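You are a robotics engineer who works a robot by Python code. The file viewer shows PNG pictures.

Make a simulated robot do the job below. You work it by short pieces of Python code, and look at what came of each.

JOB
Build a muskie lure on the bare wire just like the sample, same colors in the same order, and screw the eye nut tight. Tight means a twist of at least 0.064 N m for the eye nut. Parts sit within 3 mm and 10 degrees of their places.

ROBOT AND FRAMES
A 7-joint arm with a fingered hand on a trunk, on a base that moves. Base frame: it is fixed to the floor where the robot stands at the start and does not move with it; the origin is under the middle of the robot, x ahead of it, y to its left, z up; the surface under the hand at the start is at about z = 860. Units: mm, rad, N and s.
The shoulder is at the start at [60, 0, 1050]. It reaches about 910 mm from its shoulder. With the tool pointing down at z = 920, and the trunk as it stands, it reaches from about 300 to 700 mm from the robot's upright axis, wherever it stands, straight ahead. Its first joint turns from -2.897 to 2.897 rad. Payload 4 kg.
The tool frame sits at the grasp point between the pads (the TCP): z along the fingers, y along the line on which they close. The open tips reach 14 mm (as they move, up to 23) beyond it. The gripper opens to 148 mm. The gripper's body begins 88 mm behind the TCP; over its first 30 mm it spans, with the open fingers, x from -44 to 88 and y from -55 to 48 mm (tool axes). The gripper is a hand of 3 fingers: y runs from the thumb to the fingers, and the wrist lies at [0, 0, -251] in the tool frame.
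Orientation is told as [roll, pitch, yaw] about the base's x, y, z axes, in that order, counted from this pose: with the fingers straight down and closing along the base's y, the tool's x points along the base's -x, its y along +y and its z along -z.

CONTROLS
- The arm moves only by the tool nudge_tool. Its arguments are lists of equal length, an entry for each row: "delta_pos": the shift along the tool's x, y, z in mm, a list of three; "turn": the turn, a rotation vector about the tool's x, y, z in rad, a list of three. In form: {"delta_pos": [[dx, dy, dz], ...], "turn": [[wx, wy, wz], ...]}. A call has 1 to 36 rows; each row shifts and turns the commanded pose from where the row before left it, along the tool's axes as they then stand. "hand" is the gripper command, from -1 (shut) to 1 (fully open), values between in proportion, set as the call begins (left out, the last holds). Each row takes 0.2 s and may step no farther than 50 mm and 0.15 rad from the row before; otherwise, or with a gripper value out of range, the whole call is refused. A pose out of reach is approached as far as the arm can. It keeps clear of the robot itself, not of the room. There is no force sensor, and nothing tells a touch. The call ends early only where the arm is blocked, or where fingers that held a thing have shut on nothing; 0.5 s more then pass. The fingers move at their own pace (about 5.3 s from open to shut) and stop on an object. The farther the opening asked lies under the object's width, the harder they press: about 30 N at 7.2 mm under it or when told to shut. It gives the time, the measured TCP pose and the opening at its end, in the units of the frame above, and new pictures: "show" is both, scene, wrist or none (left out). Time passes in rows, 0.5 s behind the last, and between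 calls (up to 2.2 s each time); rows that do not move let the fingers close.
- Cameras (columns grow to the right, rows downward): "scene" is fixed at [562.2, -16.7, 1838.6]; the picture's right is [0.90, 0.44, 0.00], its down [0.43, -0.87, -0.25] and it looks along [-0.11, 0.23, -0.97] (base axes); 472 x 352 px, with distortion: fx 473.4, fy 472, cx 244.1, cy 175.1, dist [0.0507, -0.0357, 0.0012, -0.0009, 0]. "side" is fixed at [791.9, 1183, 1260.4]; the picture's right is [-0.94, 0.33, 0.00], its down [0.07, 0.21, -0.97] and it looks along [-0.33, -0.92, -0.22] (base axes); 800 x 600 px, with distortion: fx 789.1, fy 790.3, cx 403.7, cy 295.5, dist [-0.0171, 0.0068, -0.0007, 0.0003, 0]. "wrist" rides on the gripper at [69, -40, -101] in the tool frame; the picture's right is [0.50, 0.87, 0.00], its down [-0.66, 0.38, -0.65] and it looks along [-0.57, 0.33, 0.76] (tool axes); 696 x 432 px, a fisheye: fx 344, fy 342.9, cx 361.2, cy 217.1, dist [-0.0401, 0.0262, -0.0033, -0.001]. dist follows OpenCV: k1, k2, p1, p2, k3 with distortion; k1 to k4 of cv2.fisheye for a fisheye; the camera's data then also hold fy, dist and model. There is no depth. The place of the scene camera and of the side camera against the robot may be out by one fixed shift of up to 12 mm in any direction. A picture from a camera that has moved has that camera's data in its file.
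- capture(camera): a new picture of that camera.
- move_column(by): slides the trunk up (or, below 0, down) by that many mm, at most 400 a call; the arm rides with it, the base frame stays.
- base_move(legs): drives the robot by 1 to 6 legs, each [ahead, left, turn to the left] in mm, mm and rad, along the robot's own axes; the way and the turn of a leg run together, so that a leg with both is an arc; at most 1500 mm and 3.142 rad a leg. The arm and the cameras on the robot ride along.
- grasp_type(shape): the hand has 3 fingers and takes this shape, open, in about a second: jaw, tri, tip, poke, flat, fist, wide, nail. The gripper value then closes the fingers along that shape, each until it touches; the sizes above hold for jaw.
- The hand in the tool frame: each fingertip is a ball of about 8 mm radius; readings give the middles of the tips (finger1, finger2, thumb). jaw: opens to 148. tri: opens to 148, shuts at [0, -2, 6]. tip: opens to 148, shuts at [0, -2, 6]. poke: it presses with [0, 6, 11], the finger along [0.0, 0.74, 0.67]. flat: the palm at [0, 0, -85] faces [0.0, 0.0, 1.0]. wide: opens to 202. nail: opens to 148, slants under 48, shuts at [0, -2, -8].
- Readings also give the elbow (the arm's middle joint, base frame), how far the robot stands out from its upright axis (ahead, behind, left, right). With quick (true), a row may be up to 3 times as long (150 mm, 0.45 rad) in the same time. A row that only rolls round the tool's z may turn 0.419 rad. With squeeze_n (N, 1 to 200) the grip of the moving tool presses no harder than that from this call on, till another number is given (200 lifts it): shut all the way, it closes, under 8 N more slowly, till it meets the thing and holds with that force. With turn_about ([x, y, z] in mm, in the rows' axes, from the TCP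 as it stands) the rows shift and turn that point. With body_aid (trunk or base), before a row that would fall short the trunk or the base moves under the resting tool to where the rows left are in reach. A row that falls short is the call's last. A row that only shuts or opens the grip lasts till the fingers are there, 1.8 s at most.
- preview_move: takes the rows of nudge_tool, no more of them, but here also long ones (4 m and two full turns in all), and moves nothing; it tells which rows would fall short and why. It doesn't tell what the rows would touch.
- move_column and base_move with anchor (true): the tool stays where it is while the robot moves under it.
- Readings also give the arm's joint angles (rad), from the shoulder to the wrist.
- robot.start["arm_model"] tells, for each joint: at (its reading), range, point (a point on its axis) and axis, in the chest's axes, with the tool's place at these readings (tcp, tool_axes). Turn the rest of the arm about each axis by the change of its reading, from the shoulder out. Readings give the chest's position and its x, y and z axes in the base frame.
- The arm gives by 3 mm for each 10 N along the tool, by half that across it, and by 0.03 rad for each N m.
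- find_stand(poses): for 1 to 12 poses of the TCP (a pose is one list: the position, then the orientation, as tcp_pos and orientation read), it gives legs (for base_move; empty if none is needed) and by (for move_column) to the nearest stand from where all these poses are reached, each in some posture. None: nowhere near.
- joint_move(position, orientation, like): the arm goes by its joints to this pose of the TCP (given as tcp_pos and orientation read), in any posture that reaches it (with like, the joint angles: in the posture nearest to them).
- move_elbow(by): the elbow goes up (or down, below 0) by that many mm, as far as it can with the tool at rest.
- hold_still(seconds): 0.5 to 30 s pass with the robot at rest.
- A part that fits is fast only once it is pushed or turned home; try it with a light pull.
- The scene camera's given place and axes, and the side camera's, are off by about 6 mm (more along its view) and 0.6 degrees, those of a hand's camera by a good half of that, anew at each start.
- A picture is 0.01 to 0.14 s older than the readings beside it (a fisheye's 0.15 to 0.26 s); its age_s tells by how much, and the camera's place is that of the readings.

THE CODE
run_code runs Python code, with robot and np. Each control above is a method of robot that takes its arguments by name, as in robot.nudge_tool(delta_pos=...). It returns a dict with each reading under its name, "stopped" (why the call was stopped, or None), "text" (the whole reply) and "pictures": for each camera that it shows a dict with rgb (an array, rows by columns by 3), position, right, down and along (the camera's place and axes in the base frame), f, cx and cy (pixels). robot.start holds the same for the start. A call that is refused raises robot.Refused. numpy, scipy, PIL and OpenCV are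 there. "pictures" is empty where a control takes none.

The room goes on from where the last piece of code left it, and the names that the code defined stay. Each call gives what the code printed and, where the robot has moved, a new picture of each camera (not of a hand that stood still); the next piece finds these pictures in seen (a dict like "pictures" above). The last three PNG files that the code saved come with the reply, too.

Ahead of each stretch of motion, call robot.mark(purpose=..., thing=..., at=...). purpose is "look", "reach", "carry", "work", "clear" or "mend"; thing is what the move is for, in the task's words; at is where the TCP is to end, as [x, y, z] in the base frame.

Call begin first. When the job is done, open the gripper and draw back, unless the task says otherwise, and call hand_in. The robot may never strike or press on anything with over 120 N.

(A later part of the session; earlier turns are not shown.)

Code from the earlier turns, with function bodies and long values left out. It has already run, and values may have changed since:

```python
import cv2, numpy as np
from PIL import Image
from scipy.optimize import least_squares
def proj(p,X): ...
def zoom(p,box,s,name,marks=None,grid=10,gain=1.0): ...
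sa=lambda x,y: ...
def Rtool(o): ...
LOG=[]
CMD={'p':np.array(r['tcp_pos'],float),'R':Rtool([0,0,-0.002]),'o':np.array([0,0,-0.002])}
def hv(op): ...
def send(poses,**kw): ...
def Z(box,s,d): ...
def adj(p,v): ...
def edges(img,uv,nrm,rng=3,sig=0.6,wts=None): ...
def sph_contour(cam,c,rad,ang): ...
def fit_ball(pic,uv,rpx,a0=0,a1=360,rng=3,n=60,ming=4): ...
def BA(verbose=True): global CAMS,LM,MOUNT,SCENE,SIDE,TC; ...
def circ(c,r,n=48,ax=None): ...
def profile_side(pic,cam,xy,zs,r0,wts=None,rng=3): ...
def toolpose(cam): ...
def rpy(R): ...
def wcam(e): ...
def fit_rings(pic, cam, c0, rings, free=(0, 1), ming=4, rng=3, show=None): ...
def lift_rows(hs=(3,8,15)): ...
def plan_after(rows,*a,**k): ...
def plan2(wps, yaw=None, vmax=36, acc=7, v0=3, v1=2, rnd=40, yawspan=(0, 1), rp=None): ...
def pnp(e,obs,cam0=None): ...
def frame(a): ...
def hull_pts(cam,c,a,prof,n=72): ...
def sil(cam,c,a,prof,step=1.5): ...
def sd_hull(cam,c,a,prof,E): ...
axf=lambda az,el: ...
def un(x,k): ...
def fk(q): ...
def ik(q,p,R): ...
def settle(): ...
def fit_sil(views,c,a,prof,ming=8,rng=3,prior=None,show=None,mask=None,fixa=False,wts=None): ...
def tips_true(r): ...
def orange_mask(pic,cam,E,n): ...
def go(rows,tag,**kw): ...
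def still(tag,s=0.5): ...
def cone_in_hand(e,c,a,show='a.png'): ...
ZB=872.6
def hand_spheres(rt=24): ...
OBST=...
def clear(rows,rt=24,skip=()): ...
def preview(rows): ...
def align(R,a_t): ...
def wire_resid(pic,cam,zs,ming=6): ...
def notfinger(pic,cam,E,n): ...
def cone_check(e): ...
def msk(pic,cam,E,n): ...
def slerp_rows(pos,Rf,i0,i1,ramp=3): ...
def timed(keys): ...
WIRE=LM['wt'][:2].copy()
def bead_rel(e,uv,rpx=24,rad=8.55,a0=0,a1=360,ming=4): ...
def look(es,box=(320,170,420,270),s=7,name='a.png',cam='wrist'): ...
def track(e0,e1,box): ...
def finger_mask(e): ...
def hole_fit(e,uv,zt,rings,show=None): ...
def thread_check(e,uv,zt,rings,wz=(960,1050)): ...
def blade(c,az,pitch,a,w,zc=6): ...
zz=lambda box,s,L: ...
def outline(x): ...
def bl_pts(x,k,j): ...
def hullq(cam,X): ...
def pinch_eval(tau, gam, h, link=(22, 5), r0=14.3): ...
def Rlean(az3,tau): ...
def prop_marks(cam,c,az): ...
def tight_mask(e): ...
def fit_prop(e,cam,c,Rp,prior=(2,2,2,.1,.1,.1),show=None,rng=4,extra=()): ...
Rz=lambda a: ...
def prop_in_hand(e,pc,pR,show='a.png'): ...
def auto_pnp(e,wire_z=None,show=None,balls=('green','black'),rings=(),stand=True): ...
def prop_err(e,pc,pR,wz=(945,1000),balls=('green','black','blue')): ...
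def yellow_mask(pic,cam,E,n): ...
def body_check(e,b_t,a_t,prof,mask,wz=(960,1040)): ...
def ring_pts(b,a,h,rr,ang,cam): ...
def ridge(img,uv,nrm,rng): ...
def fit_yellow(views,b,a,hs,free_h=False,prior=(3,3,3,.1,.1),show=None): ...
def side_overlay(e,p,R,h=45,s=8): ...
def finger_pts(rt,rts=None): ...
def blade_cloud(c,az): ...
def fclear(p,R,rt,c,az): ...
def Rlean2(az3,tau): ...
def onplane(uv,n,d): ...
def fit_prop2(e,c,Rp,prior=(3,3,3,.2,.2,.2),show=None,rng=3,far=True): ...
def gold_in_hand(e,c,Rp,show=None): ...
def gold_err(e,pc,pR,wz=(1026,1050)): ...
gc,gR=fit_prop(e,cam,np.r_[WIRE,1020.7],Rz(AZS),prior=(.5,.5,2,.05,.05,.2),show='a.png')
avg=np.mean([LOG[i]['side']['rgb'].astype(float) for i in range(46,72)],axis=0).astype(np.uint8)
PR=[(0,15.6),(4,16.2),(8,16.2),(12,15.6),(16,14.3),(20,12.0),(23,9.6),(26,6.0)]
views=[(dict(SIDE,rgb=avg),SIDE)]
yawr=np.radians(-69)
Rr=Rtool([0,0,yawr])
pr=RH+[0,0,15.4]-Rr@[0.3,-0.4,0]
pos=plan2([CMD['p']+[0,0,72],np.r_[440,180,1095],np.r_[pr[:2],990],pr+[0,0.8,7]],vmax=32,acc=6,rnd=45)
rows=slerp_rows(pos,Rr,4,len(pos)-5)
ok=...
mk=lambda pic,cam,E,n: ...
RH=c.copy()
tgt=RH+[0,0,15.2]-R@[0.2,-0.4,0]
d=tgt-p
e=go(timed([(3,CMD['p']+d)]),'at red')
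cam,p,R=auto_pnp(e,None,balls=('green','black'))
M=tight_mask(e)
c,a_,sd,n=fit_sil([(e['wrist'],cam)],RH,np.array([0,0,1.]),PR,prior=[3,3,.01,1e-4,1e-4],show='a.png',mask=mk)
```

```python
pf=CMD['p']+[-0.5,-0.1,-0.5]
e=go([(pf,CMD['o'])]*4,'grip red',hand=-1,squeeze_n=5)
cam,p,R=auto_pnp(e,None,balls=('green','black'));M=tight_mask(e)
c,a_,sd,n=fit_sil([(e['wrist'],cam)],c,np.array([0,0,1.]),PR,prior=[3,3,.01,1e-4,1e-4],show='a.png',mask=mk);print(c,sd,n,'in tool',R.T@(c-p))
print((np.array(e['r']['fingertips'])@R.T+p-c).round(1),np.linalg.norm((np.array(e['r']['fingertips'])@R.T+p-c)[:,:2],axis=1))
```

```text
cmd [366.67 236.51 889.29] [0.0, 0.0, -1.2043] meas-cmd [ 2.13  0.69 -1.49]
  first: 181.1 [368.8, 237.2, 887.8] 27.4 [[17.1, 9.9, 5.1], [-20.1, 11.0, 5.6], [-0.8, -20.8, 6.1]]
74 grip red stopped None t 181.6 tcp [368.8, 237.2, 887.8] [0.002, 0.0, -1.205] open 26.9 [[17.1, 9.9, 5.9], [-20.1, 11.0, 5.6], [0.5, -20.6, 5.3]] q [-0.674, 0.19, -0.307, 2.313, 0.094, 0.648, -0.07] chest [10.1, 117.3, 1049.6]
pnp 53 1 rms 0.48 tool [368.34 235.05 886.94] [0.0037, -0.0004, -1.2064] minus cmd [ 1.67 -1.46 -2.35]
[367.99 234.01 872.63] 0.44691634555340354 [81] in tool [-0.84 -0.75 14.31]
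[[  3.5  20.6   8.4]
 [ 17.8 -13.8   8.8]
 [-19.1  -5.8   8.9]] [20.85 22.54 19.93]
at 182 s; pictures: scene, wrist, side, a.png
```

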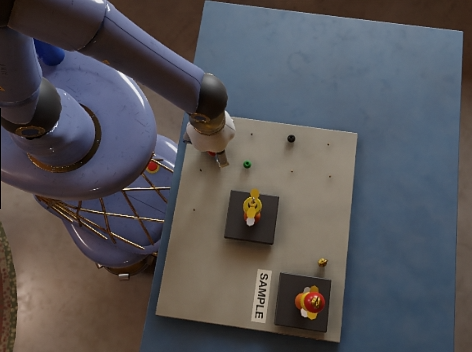

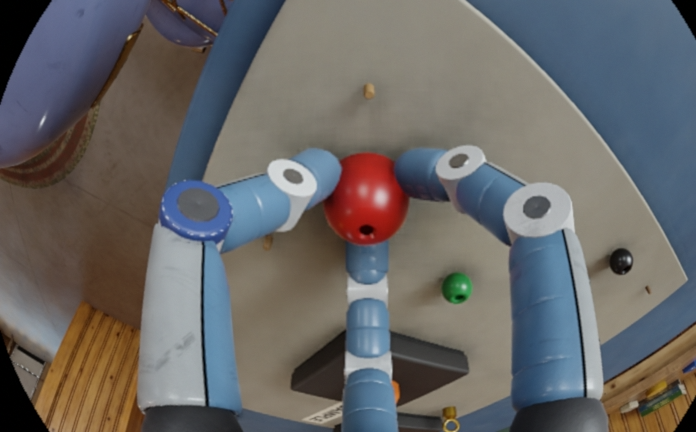

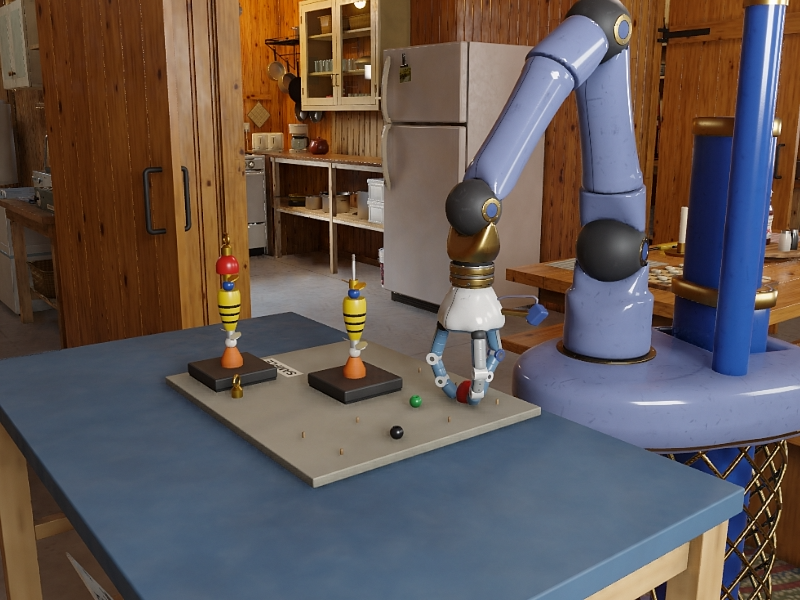

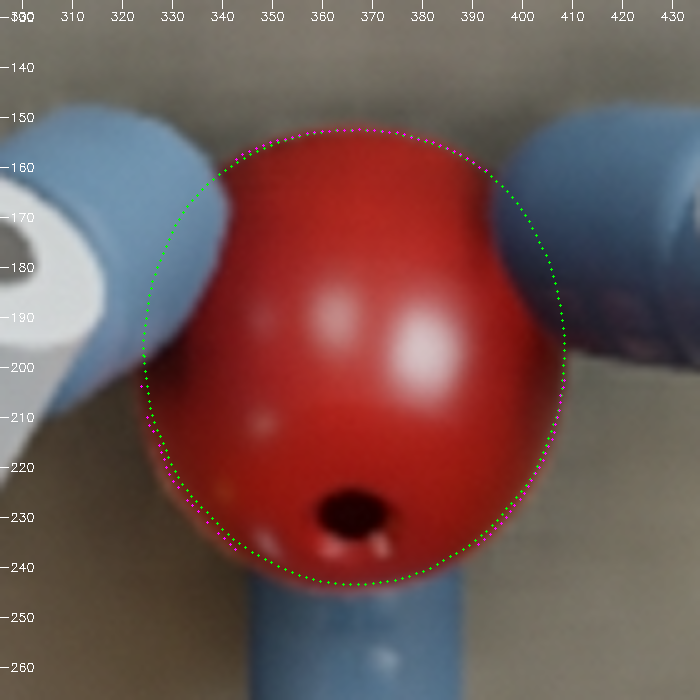

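```python
e0=e;rc_t=R.T@(c-p);ra_t=R.T@np.array([0,0,1.])
robot.mark(purpose='carry',thing='red head',at=[502.5,138.5,1047.5])
p0=CMD['p'].copy()
e=go([(p0+[0,0,d],CMD['o']) for d in (1.5,3.8,6)],'lift red')
print(track(e0,e,(352,220,380,240)),track(e0,e,(352,146,382,162)))
e1=e;e=still('wait',1.0);print(track(e1,e,(352,220,380,240)),track(e1,e,(352,146,382,162)))
look([e0,e1,e],box=(310,135,425,255),s=5)
```

```text
cmd [366.67 236.51 895.29] [0.0, 0.0, -1.2043] meas-cmd [-0.67 -0.91 -0.69]
  first: 182.5 [366.0, 235.6, 894.6] 27.2 [[17.1, 9.9, 5.9], [-20.1, 11.0, 5.6], [0.5, -20.6, 5.3]]
75 lift red stopped None t 183.0 tcp [366.2, 235.7, 894.3] [0.002, 0.0, -1.205] open 27.3 [[17.1, 9.9, 5.9], [-20.1, 11.0, 5.6], [0.5, -20.6, 5.3]] q [-0.677, 0.171, -0.309, 2.309, 0.082, 0.67, -0.059] chest [10.1, 117.3, 1049.6]
([1.25, -0.25], 0.993) ([10.625, -7.625], 0.933)
76 wait stopped None t 184.0 tcp [366.2, 235.6, 894.3] [0.002, 0.0, -1.205] open 28.8 [[17.1, 9.9, 5.9], [-19.7, 11.8, 6.4], [0.2, -21.7, 5.5]] q [-0.677, 0.171, -0.309, 2.309, 0.082, 0.67, -0.059] chest [10.1, 117.3, 1049.6]
([2.625, -0.25], 0.987) ([0.5, 0.125], 0.958)
at 184 s; pictures: scene, wrist, side, a.png
```

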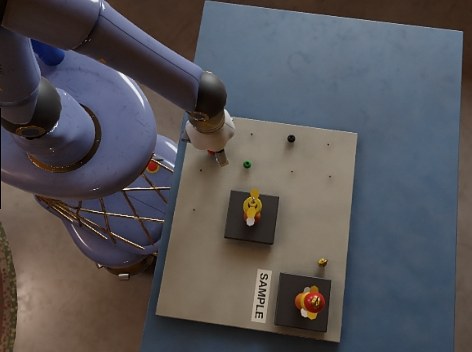

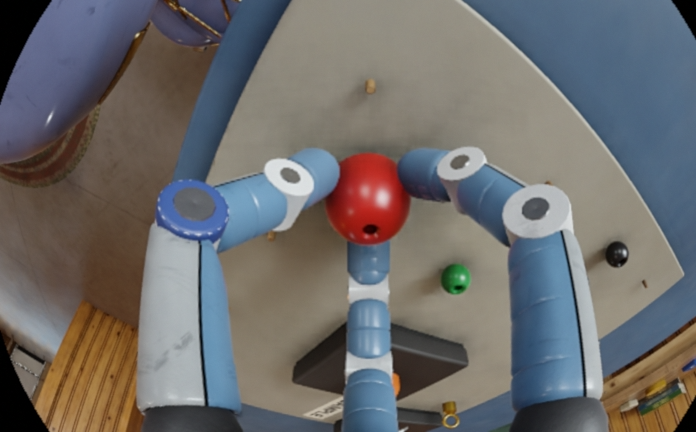

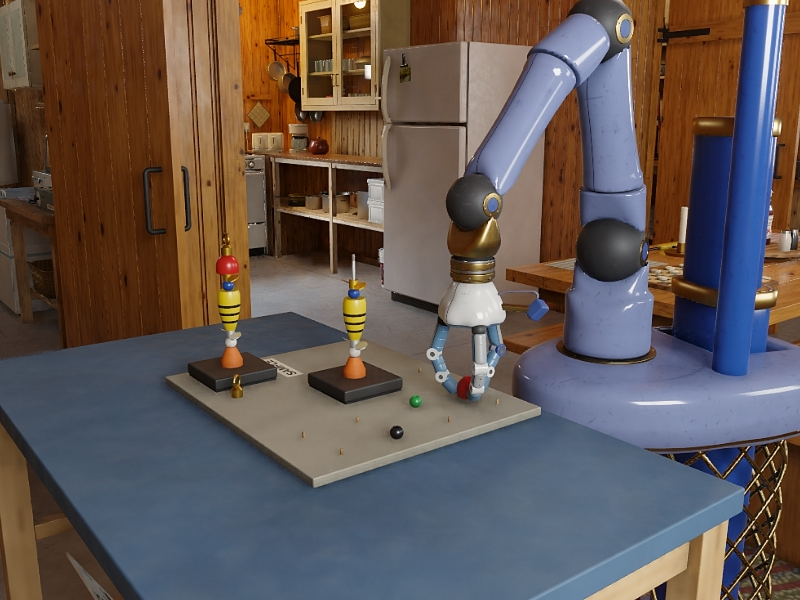

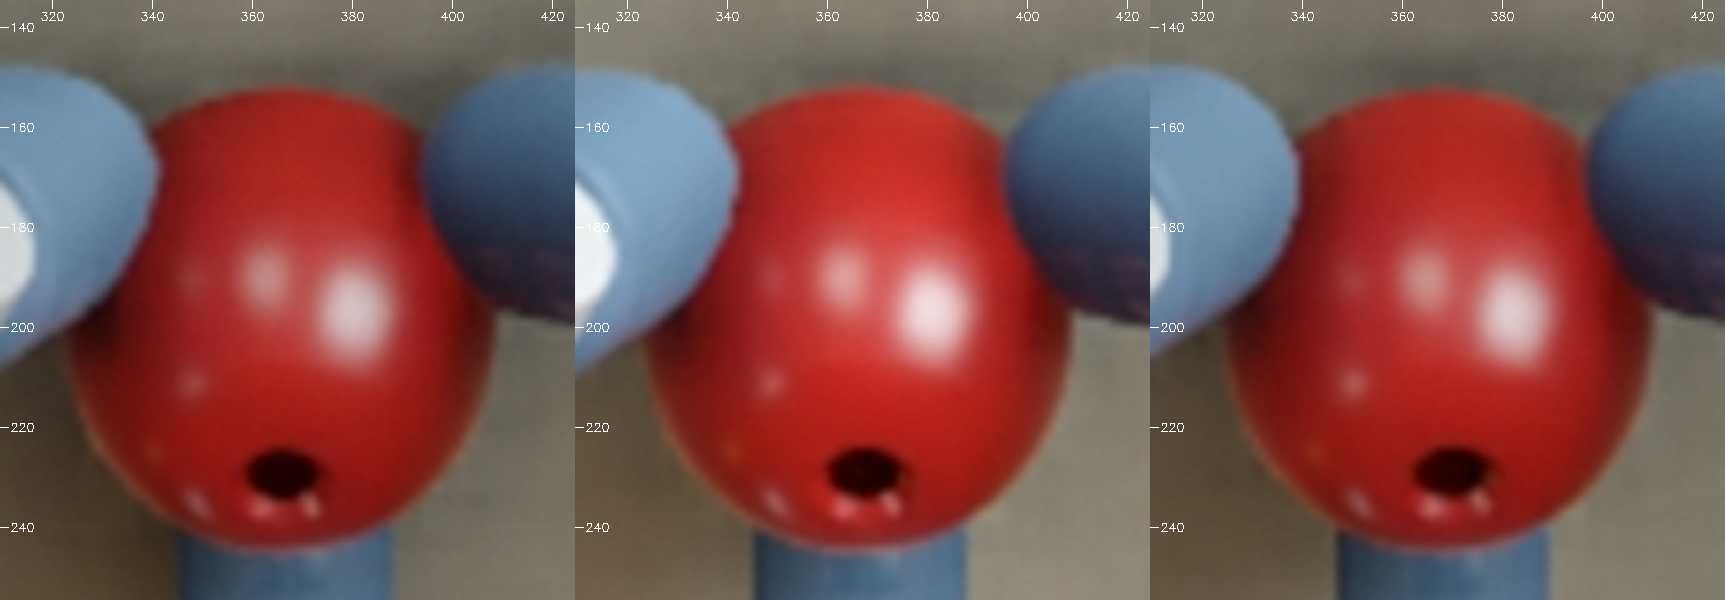

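```python
e1=e;e=still('wait',1.0);print(track(e1,e,(352,220,380,240)),track(e1,e,(352,146,382,162)))
def red_in_hand(e,c,a,show=None):
    global M
    M=tight_mask(e);c=np.array(c);a=np.array(a)
    x0,y0,a=frame(a);x=np.zeros(5);g_=lambda x:(c+a*8+x[:3]-8*(a+x[3]*x0+x[4]*y0)/np.linalg.norm(a+x[3]*x0+x[4]*y0),(a+x[3]*x0+x[4]*y0)/np.linalg.norm(a+x[3]*x0+x[4]*y0))
    rgb=e['wrist']['rgb'].astype(float);red=np.clip((rgb[...,0]-rgb[...,1])/(rgb.sum(2)+30)*400,0,255);red=np.dstack([red]*3)
    # hole: centroid of the dark blob
    u=proj(TC,c+a*25.2).round().astype(int);w=rgb[u[1]-12:u[1]+13,u[0]-14:u[0]+15,0];wt=np.clip((95-w)/50,0,1);yy,xx=np.mgrid[-12:13,-14:15];wt*=np.hypot(xx/13,yy/10)<1;hu=u+np.array([(wt*xx).sum(),(wt*yy).sum()])/wt.sum()
    for it in range(5):
        uv,n=sil(TC,*g_(x),PR);E,g=edges(red,uv,n,3 if it<3 else 1.5);k=(g>8)&mk(None,TC,E,n);E=E[k]
        s=least_squares(lambda x:np.concatenate([sd_hull(TC,*g_(x),PR,E)/.5,(proj(TC,g_(x)[0]+HZ*g_(x)[1])-hu)/.1,x/[2,2,.05,.1,.1]]),x,loss='soft_l1',x_scale=[1,1,1,.05,.05]);x=s.x
    if show:zoom(e['wrist'],(310,135,430,255),7,show,marks=np.vstack([sil(TC,*g_(x),PR)[0],hu]))
    return *g_(x),round(np.std(s.fun),2),hu
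for HZ in (24.5,25,25.5):
    for i in (73,74):
        cm,p_,R_=auto_pnp(LOG[i],None,balls=('green','black'));c_,a_,sd,hu=red_in_hand(LOG[i],R_.T@(np.r_[367.5,234.6,ZB]-p_),R_[2]);print(HZ,i,c_,(R_@a_).round(3).tolist(),sd,hu)
```

```text
77 wait stopped None t 185.0 tcp [366.2, 235.6, 894.3] [0.002, 0.0, -1.205] open 28.9 [[17.1, 9.9, 5.9], [-21.4, 11.0, 6.0], [0.2, -21.7, 5.5]] q [-0.677, 0.171, -0.309, 2.309, 0.082, 0.67, -0.059] chest [10.1, 117.3, 1049.6]
([-1.0, 1.0], 0.991) ([0.0, 0.125], 0.975)
pnp 56 1 rms 0.53 tool [369.14 235.42 888.34] [0.0038, -0.0011, -1.2068] minus cmd [ 1.97 -1.19 -1.45]
24.5 73 [-0.02 -1.97 15.88] [0.013, 0.002, 1.0] 0.87 [366.02 221.69]
pnp 53 1 rms 0.48 tool [368.34 235.05 886.94] [0.0037, -0.0004, -1.2064] minus cmd [ 1.67 -1.46 -2.35]
24.5 74 [-0.35 -1.35 13.81] [0.046, -0.04, 0.998] 1.15 [366.2  229.47]
pnp 56 1 rms 0.53 tool [369.14 235.42 888.34] [0.0038, -0.0011, -1.2068] minus cmd [ 1.97 -1.19 -1.45]
25 73 [-0.15 -1.88 15.79] [-0.009, 0.018, 1.0] 0.86 [366.02 221.69]
pnp 53 1 rms 0.48 tool [368.34 235.05 886.94] [0.0037, -0.0004, -1.2064] minus cmd [ 1.67 -1.46 -2.35]
25 74 [-0.6  -1.21 13.78] [0.019, -0.019, 1.0] 1.23 [366.2  229.47]
pnp 56 1 rms 0.53 tool [369.14 235.42 888.34] [0.0038, -0.0011, -1.2068] minus cmd [ 1.97 -1.19 -1.45]
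25.5 73 [-0.26 -1.81 15.76] [-0.027, 0.031, 0.999] 0.88 [366.02 221.69]
pnp 53 1 rms 0.48 tool [368.34 235.05 886.94] [0.0037, -0.0004, -1.2064] minus cmd [ 1.67 -1.46 -2.35]
25.5 74 [-0.79 -1.11 13.71] [-0.004, -0.001, 1.0] 1.4 [366.2  229.47]
at 185 s; pictures: scene, wrist, side
```

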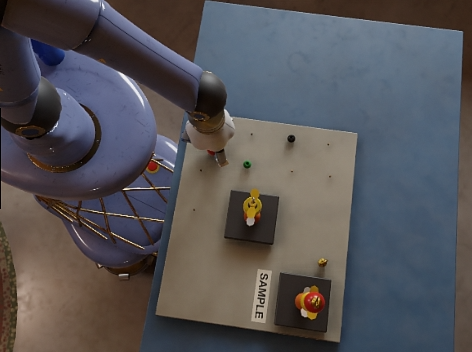

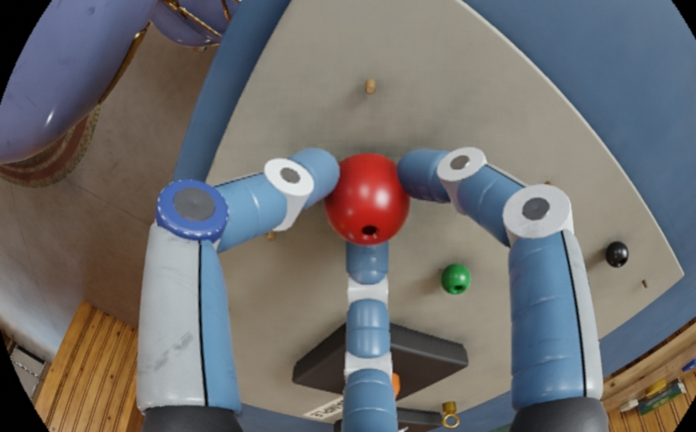

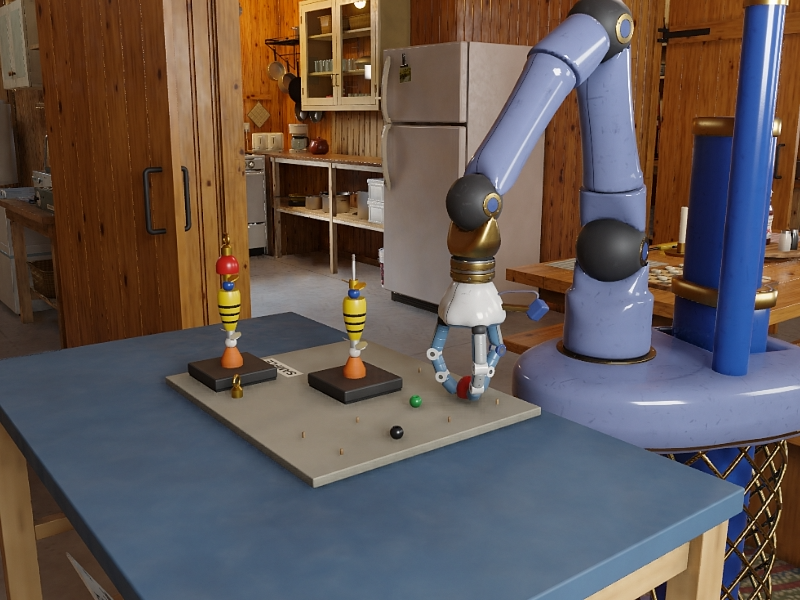

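```python
HZ=24.7
rc_t,ra_t,sd,hu=red_in_hand(e,np.array([-0.3,-0.6,14.3]),np.array([0,0,-1.]));print(rc_t,ra_t,sd,hu)
Rf=CMD['R'];pf=np.r_[WIRE,1076.5]-Rf@rc_t-np.array([0.8,-0.7,-1.3]);print(pf)
rows=plan2([np.r_[CMD['p'][:2],945],np.r_[430,190,1095],np.r_[pf[:2]+[-7,5],1118],pf],vmax=28,acc=6,rnd=50,v1=2)
print(len(rows),clear(rows,22))
for r_ in rows:
    c=r_[0]+Rtool(r_[1])@rc_t;d_=np.linalg.norm(c[:2]-WIRE);print(round(c[2]),round(d_),end='; ');assert d_>55 or c[2]>1076
e0=e;e=go(rows,'red over wire');print(track(e0,e,(352,220,380,240)))
def red_err(e):
    global rc_t,ra_t
    cam,p,R=auto_pnp(e,(1036,1050),balls=('green','black'))
    rc_t,ra_t,sd,hu=red_in_hand(e,np.r_[rc_t[:2],14.3],ra_t);b=p+R@rc_t;a=R@ra_t
    print('base',b,'err',b[:2]-WIRE,'axis',a.round(3).tolist(),'in tool',rc_t,sd,hu)
    m=np.vstack([sil(SIDE,b,a,PR)[0],proj(SIDE,np.r_[WIRE,1067.7])]);m2=np.vstack([sil(TC,rc_t,ra_t,PR)[0],hu,proj(cam,np.array([np.r_[WIRE,z] for z in np.linspace(1033,1067.5,12)]))])
    Image.fromarray(np.hstack([zoom(e['wrist'],(300,100,440,260),6,None,marks=m2,grid=20),zoom(e['side'],(329,222,377,270),20,None,marks=m)])).save('b.png');return b,a,cam,p,R
b,a,cam,p,R=red_err(e)
```

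```text
[-0.67 -1.13 13.75] [-0.02  0.06 -1.  ] 1.21 [369.06 229.91]
[ 502.06  139.54 1091.55]
17 {'wire': (16.4, 16), 'sample': (114.9, 16), 'sprop1': (179.2, 16), 'sprop2': (129.0, 16), 'yellow': (55.6, 16), 'green': (37.1, 0), 'black': (121.1, 0), 'pA': (102.6, 0), 'pB': (37.9, 0), 'pC': (47.5, 0), 'pD': (134.6, 0), 'pE': (211.6, 0), 'pF': (24.3, 0), 'pG': (205.3, 0), 'bluew': (55.5, 16), 'silverw': (72.5, 0), 'nut': (216.8, 16), 'goldw': (51.7, 16), 'board': (7.9, 0), 'stand': (47.5, 0)}
885 168; 890 168; 900 168; 917 167; 943 159; 969 148; 994 135; 1018 122; 1043 109; 1066 93; 1084 71; 1094 45; 1099 20; 1093 6; 1084 3; 1080 2; 1078 1; cmd [ 502.06  139.54 1091.55] [0.0, 0.0, -1.2043] meas-cmd [-0.06  0.16 -0.05]
  first: 188.7 [502.0, 139.7, 1091.5] 28.6 [[17.1, 9.9, 5.9], [-19.7, 11.1, 5.6], [0.2, -21.7, 5.5]]
78 red over wire stopped None t 189.2 tcp [502.2, 139.7, 1091.5] [0.002, 0.0, -1.205] open 28.6 [[17.1, 9.9, 5.9], [-19.7, 11.1, 5.6], [0.2, -21.7, 5.5]] q [-0.419, 0.239, -0.443, 1.548, 0.105, 1.375, -0.4] chest [10.1, 117.3, 1049.6]
([-1.5, -0.625], 0.969)
pnp 81 0 rms 0.44 tool [ 503.2   138.79 1091.17] [0.0023, -0.0013, -1.2065] minus cmd [ 1.14 -0.74 -0.39]
base [ 502.42  137.86 1077.66] err [0.37 0.06] axis [0.027, -0.0, 1.0] in tool [-0.58 -1.09 13.5 ] 1.81 [367.86 229.2 ]
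at 189 s; pictures: scene, wrist, side, b.png
```

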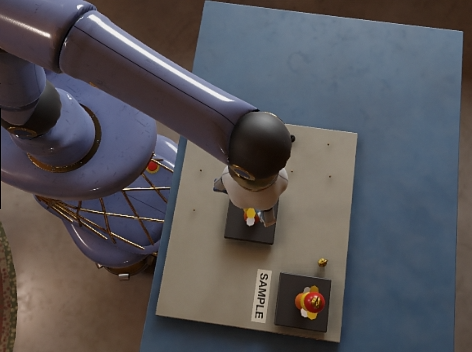

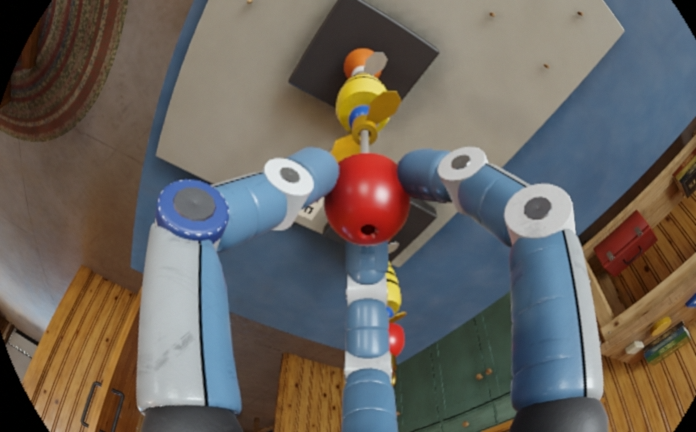

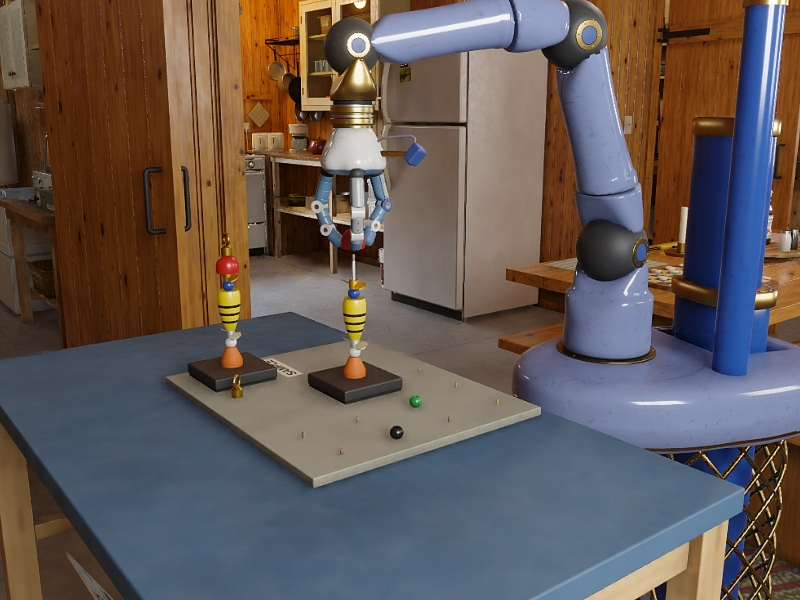

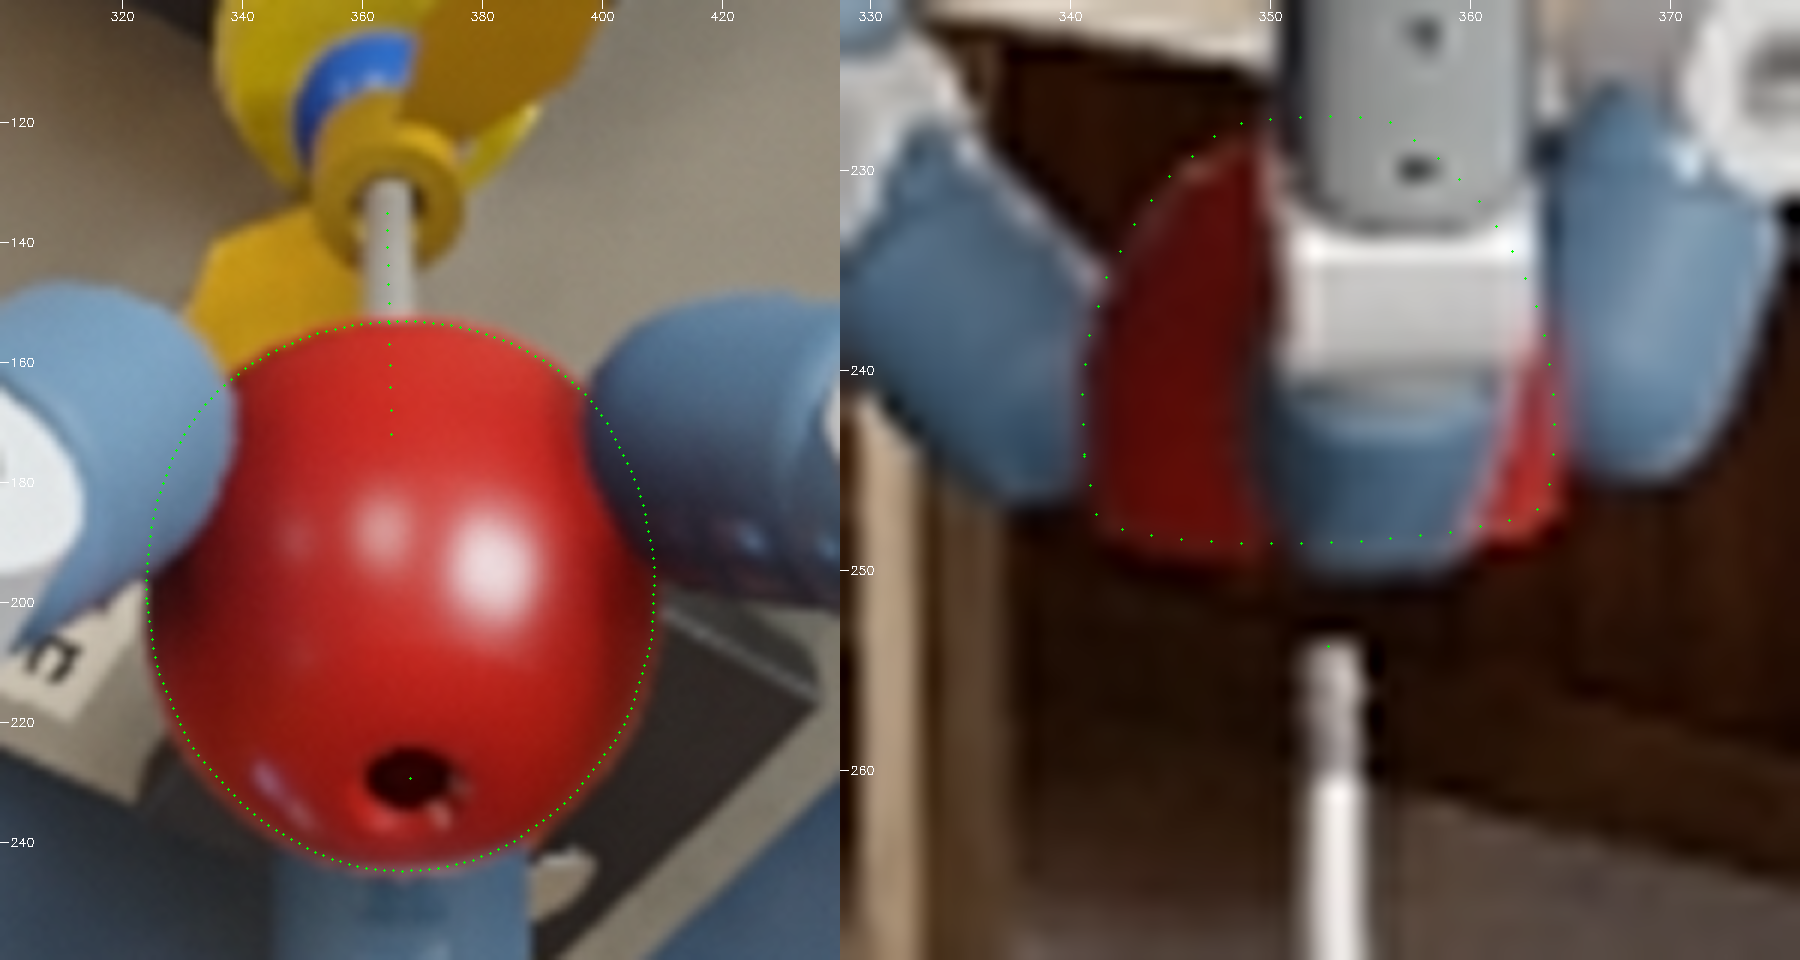

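```python
e0=e
e=go(timed([(3,CMD['p']+[-0.3,0.1,-7.0])]),'red at tip');print(track(e0,e,(352,220,380,240)))
b,a,cam,p,R=red_err(e)
dr=rc_t-TC['position'];ct=rc_t+dr*(14.5-rc_t[2])/dr[2];print('with depth',p+R@ct,(p+R@ct)[:2]-WIRE)
```

```text
cmd [ 501.76  139.64 1084.55] [0.0, 0.0, -1.2043] meas-cmd [ 1.74  1.36 -0.35]
  first: 190.2 [503.5, 141.0, 1084.2] 28.7 [[17.1, 9.9, 5.9], [-19.7, 11.1, 5.6], [0.2, -21.7, 5.5]]
79 red at tip stopped None t 190.7 tcp [503.3, 141.0, 1084.4] [0.002, 0.0, -1.205] open 28.7 [[17.1, 9.9, 5.9], [-19.7, 11.1, 5.6], [0.2, -21.7, 5.5]] q [-0.419, 0.241, -0.442, 1.571, 0.105, 1.353, -0.4] chest [10.1, 117.3, 1049.6]
([0.0, 0.0], 0.999)
pnp 71 0 rms 0.46 tool [ 503.02  138.87 1083.3 ] [0.002, -0.0008, -1.2065] minus cmd [ 1.26 -0.76 -1.25]
base [ 502.18  137.94 1069.81] err [0.13 0.14] axis [0.03, -0.0, 1.0] in tool [-0.56 -1.14 13.49] 1.81 [367.89 229.2 ]
with depth [ 502.75  137.5  1068.8 ] [ 0.71 -0.3 ]
at 191 s; pictures: scene, wrist, side, b.png
```

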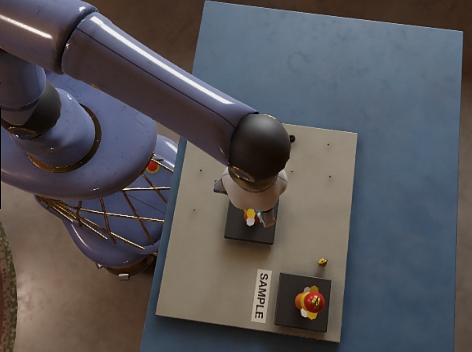

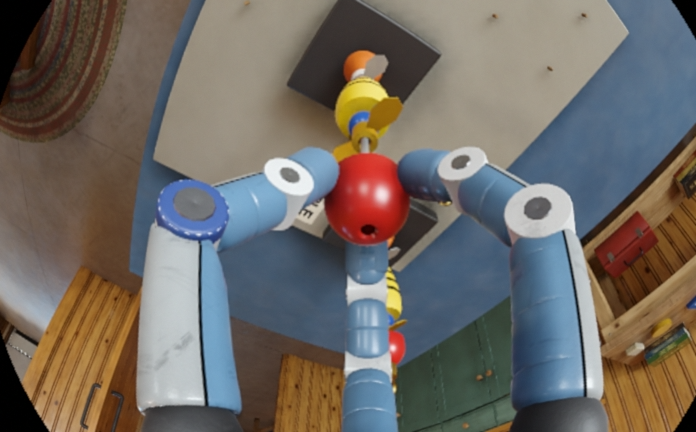

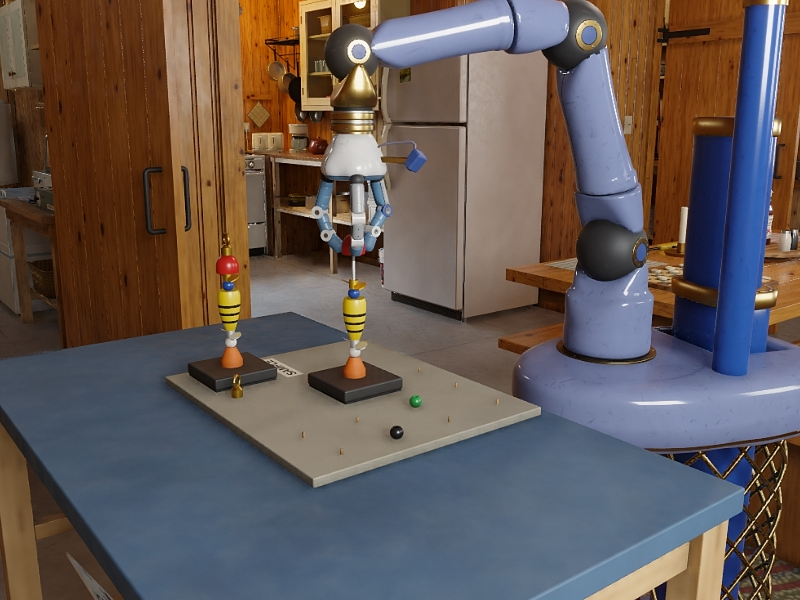

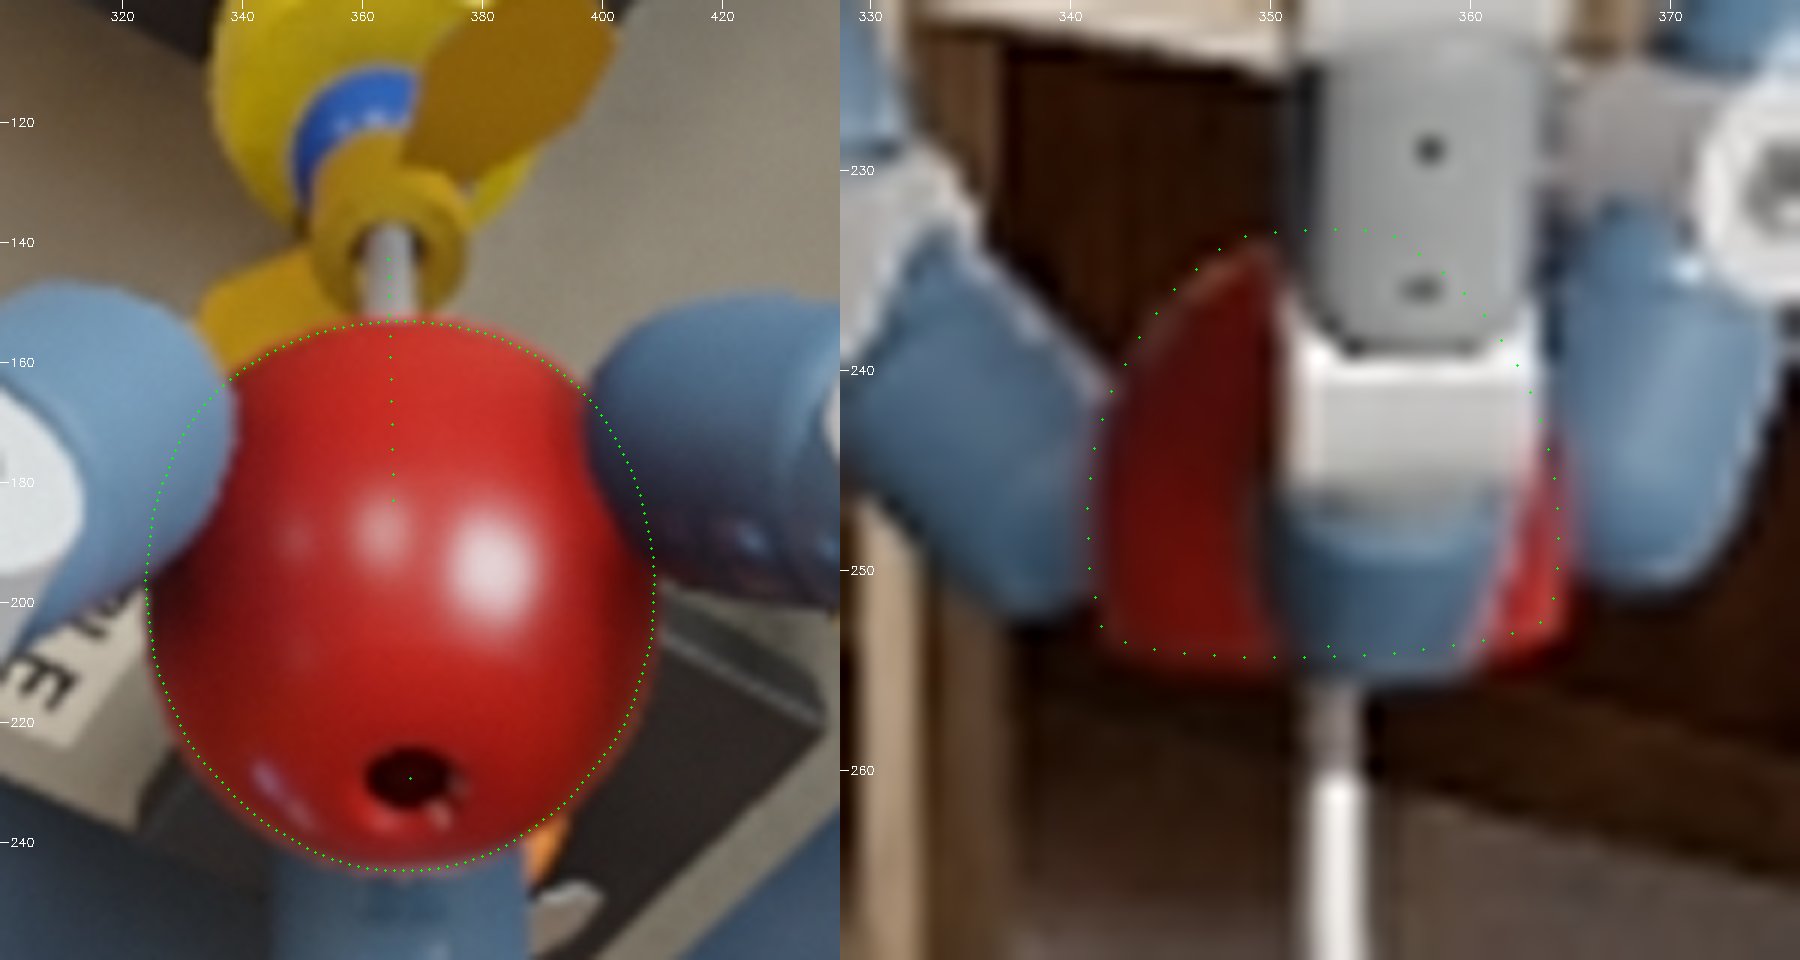

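```python
e0=e;p0=CMD['p'].copy()
rows=[(p0+[-0.15*min(1,d/2),0.1*min(1,d/4),-d],CMD['o']) for d in (1,2.2,3.6,5.5,8,10.5,12)]
e=go(rows,'red threading');print(track(e0,e,(352,220,380,240)))
b,a,cam,p,R=red_err(e)
```

```text
cmd [ 501.61  139.74 1072.55] [0.0, 0.0, -1.2043] meas-cmd [ 0.29 -0.14 -1.25]
  first: 192.3 [501.9, 139.6, 1071.3] 28.6 [[17.9, 9.2, 5.9], [-19.5, 12.6, 5.9], [0.2, -21.7, 5.5]]
80 red threading stopped None t 192.8 tcp [501.8, 139.6, 1071.3] [0.002, 0.0, -1.205] open 28.6 [[17.9, 9.2, 5.9], [-19.5, 12.6, 5.9], [0.2, -21.7, 5.5]] q [-0.419, 0.244, -0.44, 1.607, 0.106, 1.312, -0.403] chest [10.1, 117.3, 1049.6]
([1.25, -0.125], 0.985)
pnp 49 0 rms 0.37 tool [ 502.58  138.96 1070.05] [0.0007, -0.0014, -1.2075] minus cmd [ 0.97 -0.78 -2.5 ]
base [ 501.76  138.32 1056.81] err [-0.29  0.52] axis [0.03, 0.01, 1.0] in tool [-0.28 -1.   13.24] 2.4 [369.1  228.99]
at 193 s; pictures: scene, wrist, side, b.png
```

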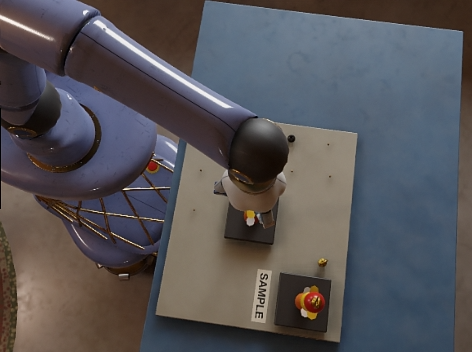

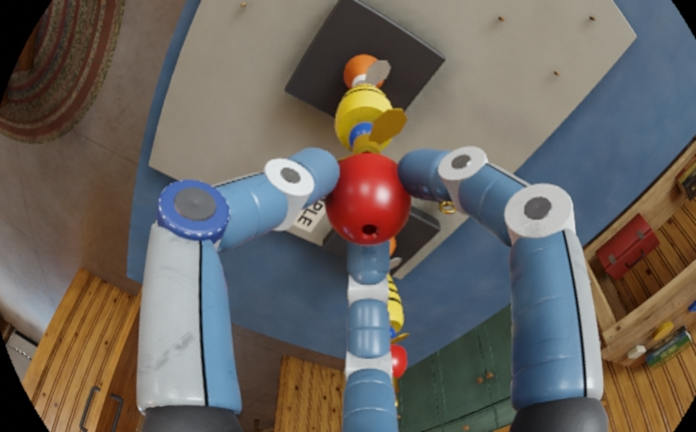

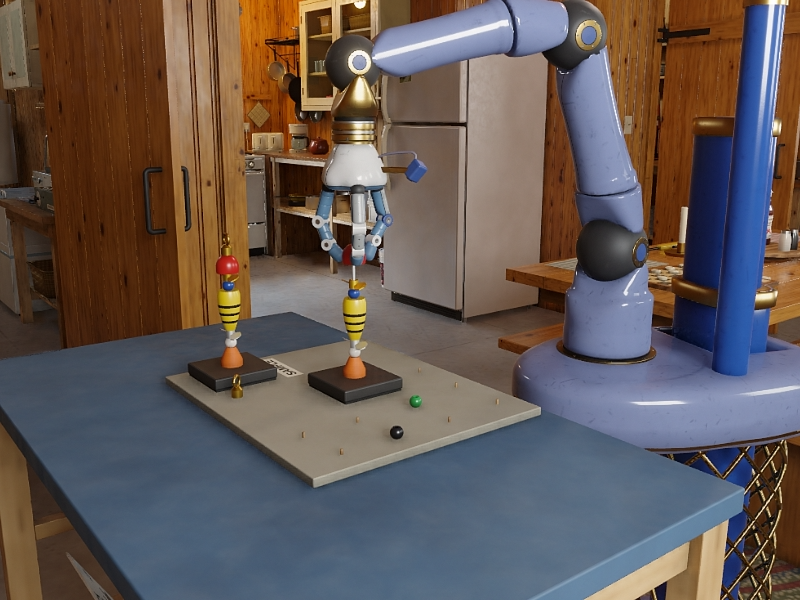

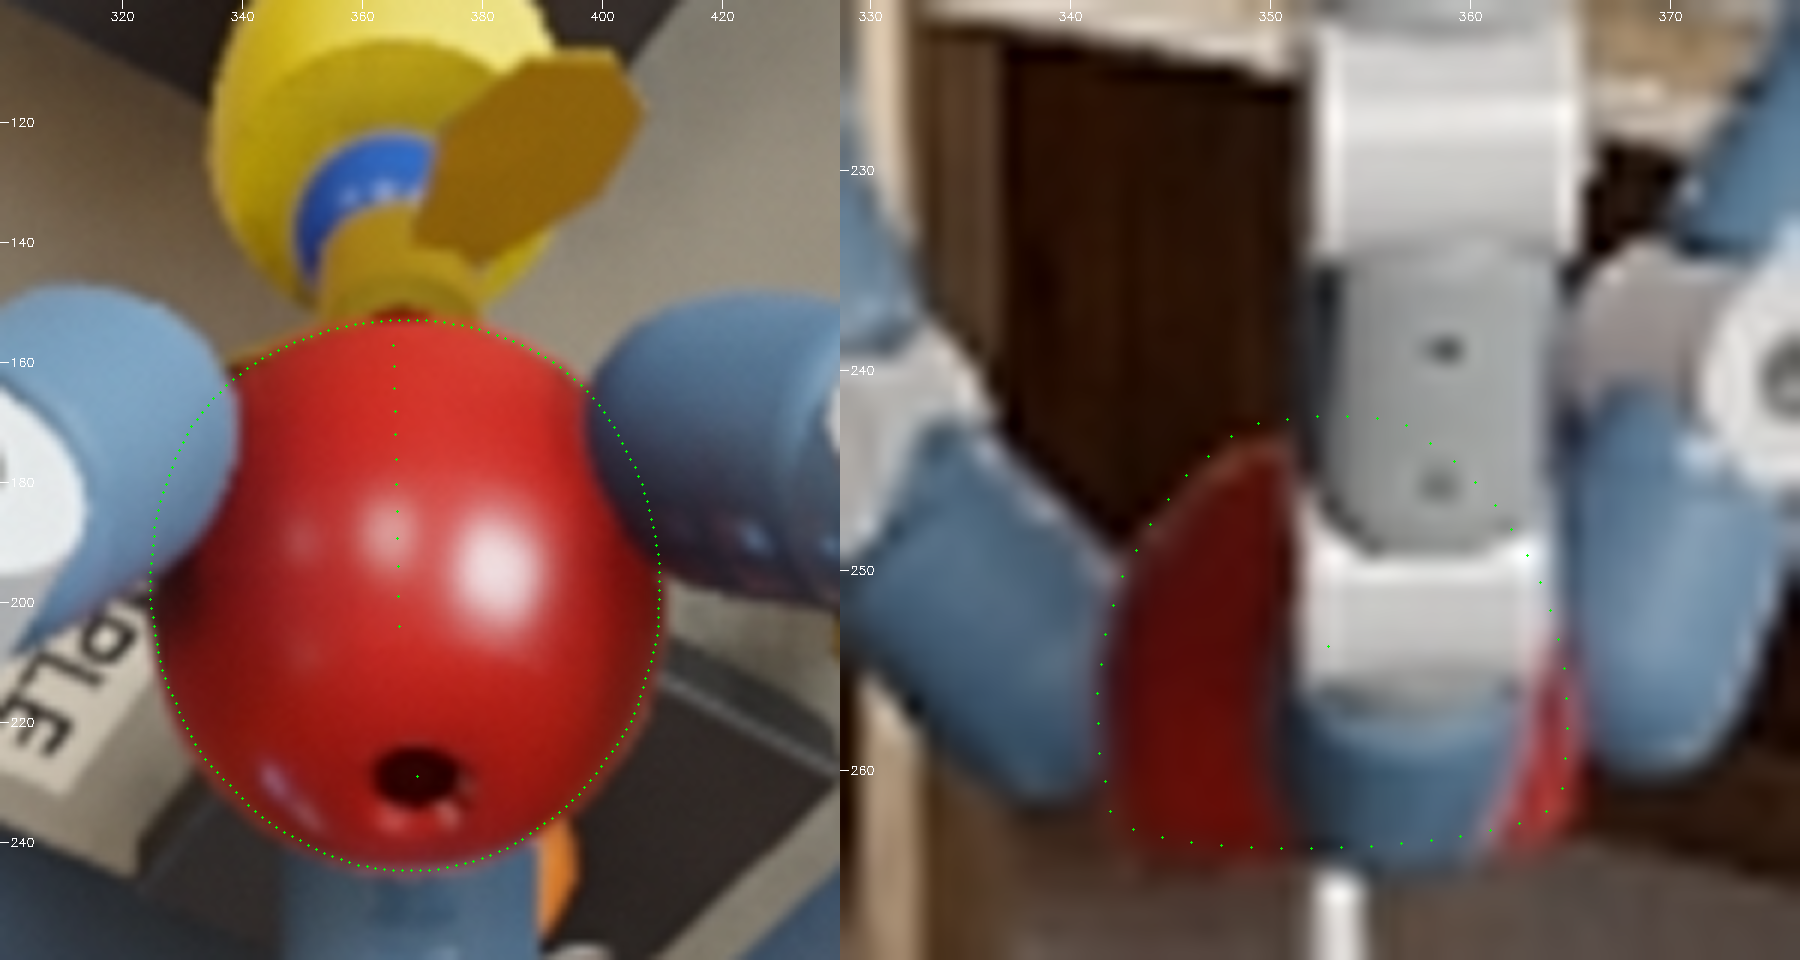

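```python
pf=CMD['p']+[0.15,-0.1,-22.0]
rows=plan2([pf],vmax=5,acc=2,v0=2.5,v1=1.5);print([round(r_[0][2],1) for r_ in rows])
r=send(rows)
robot.mark(purpose='clear',thing='red head',at=(pf+[0,0,50]).round(1).tolist())
e=go([(CMD['p'],CMD['o'])],'red released',hand=hv(40))
cam,p,R=auto_pnp(e,None,balls=('green','black'));M=tight_mask(e)
c,a_,sd,n=fit_sil([(e['wrist'],cam)],np.r_[WIRE,1032.3],np.array([0,0,1.]),PR,prior=[.3,.3,3,1e-4,1e-4],mask=mk);print(c,sd,n)
Image.fromarray(np.hstack([zoom(e['wrist'],(300,110,440,270),6,None,marks=[proj(cam,np.r_[WIRE,1067.7])],grid=20),zoom(e['side'],(313,225,393,305),12,None)])).save('b.png')
```

```text
[np.float64(1070.2), np.float64(1067.1), np.float64(1062.5), np.float64(1057.8), np.float64(1054.1), np.float64(1052.0), np.float64(1050.6)]
cmd [ 501.76  139.64 1050.55] [0.0, 0.0, -1.2043] meas-cmd [ 1.84 -1.14 -1.15]
cmd [ 501.76  139.64 1050.55] [0.0, 0.0, -1.2043] meas-cmd [ 1.94 -1.14 -1.15]
  first: 195.8 [503.7, 138.5, 1049.4] 38.8 [[24.2, 14.1, 6.2], [-23.8, 14.1, 6.4], [0.3, -27.1, 5.5]]
81 red released stopped None t 196.3 tcp [503.7, 138.5, 1049.4] [0.002, 0.0, -1.205] open 39.5 [[24.2, 14.1, 6.2], [-23.8, 14.1, 6.4], [0.4, -27.7, 6.1]] q [-0.414, 0.26, -0.433, 1.656, 0.113, 1.25, -0.41] chest [10.1, 117.3, 1049.6]
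pnp 71 0 rms 0.41 tool [ 503.41  138.2  1048.36] [0.0011, -0.0004, -1.2066] minus cmd [ 1.66 -1.43 -2.2 ]
[ 501.87  138.42 1034.74] 0.46197083017999885 [157]
at 196 s; pictures: scene, wrist, side, b.png
```

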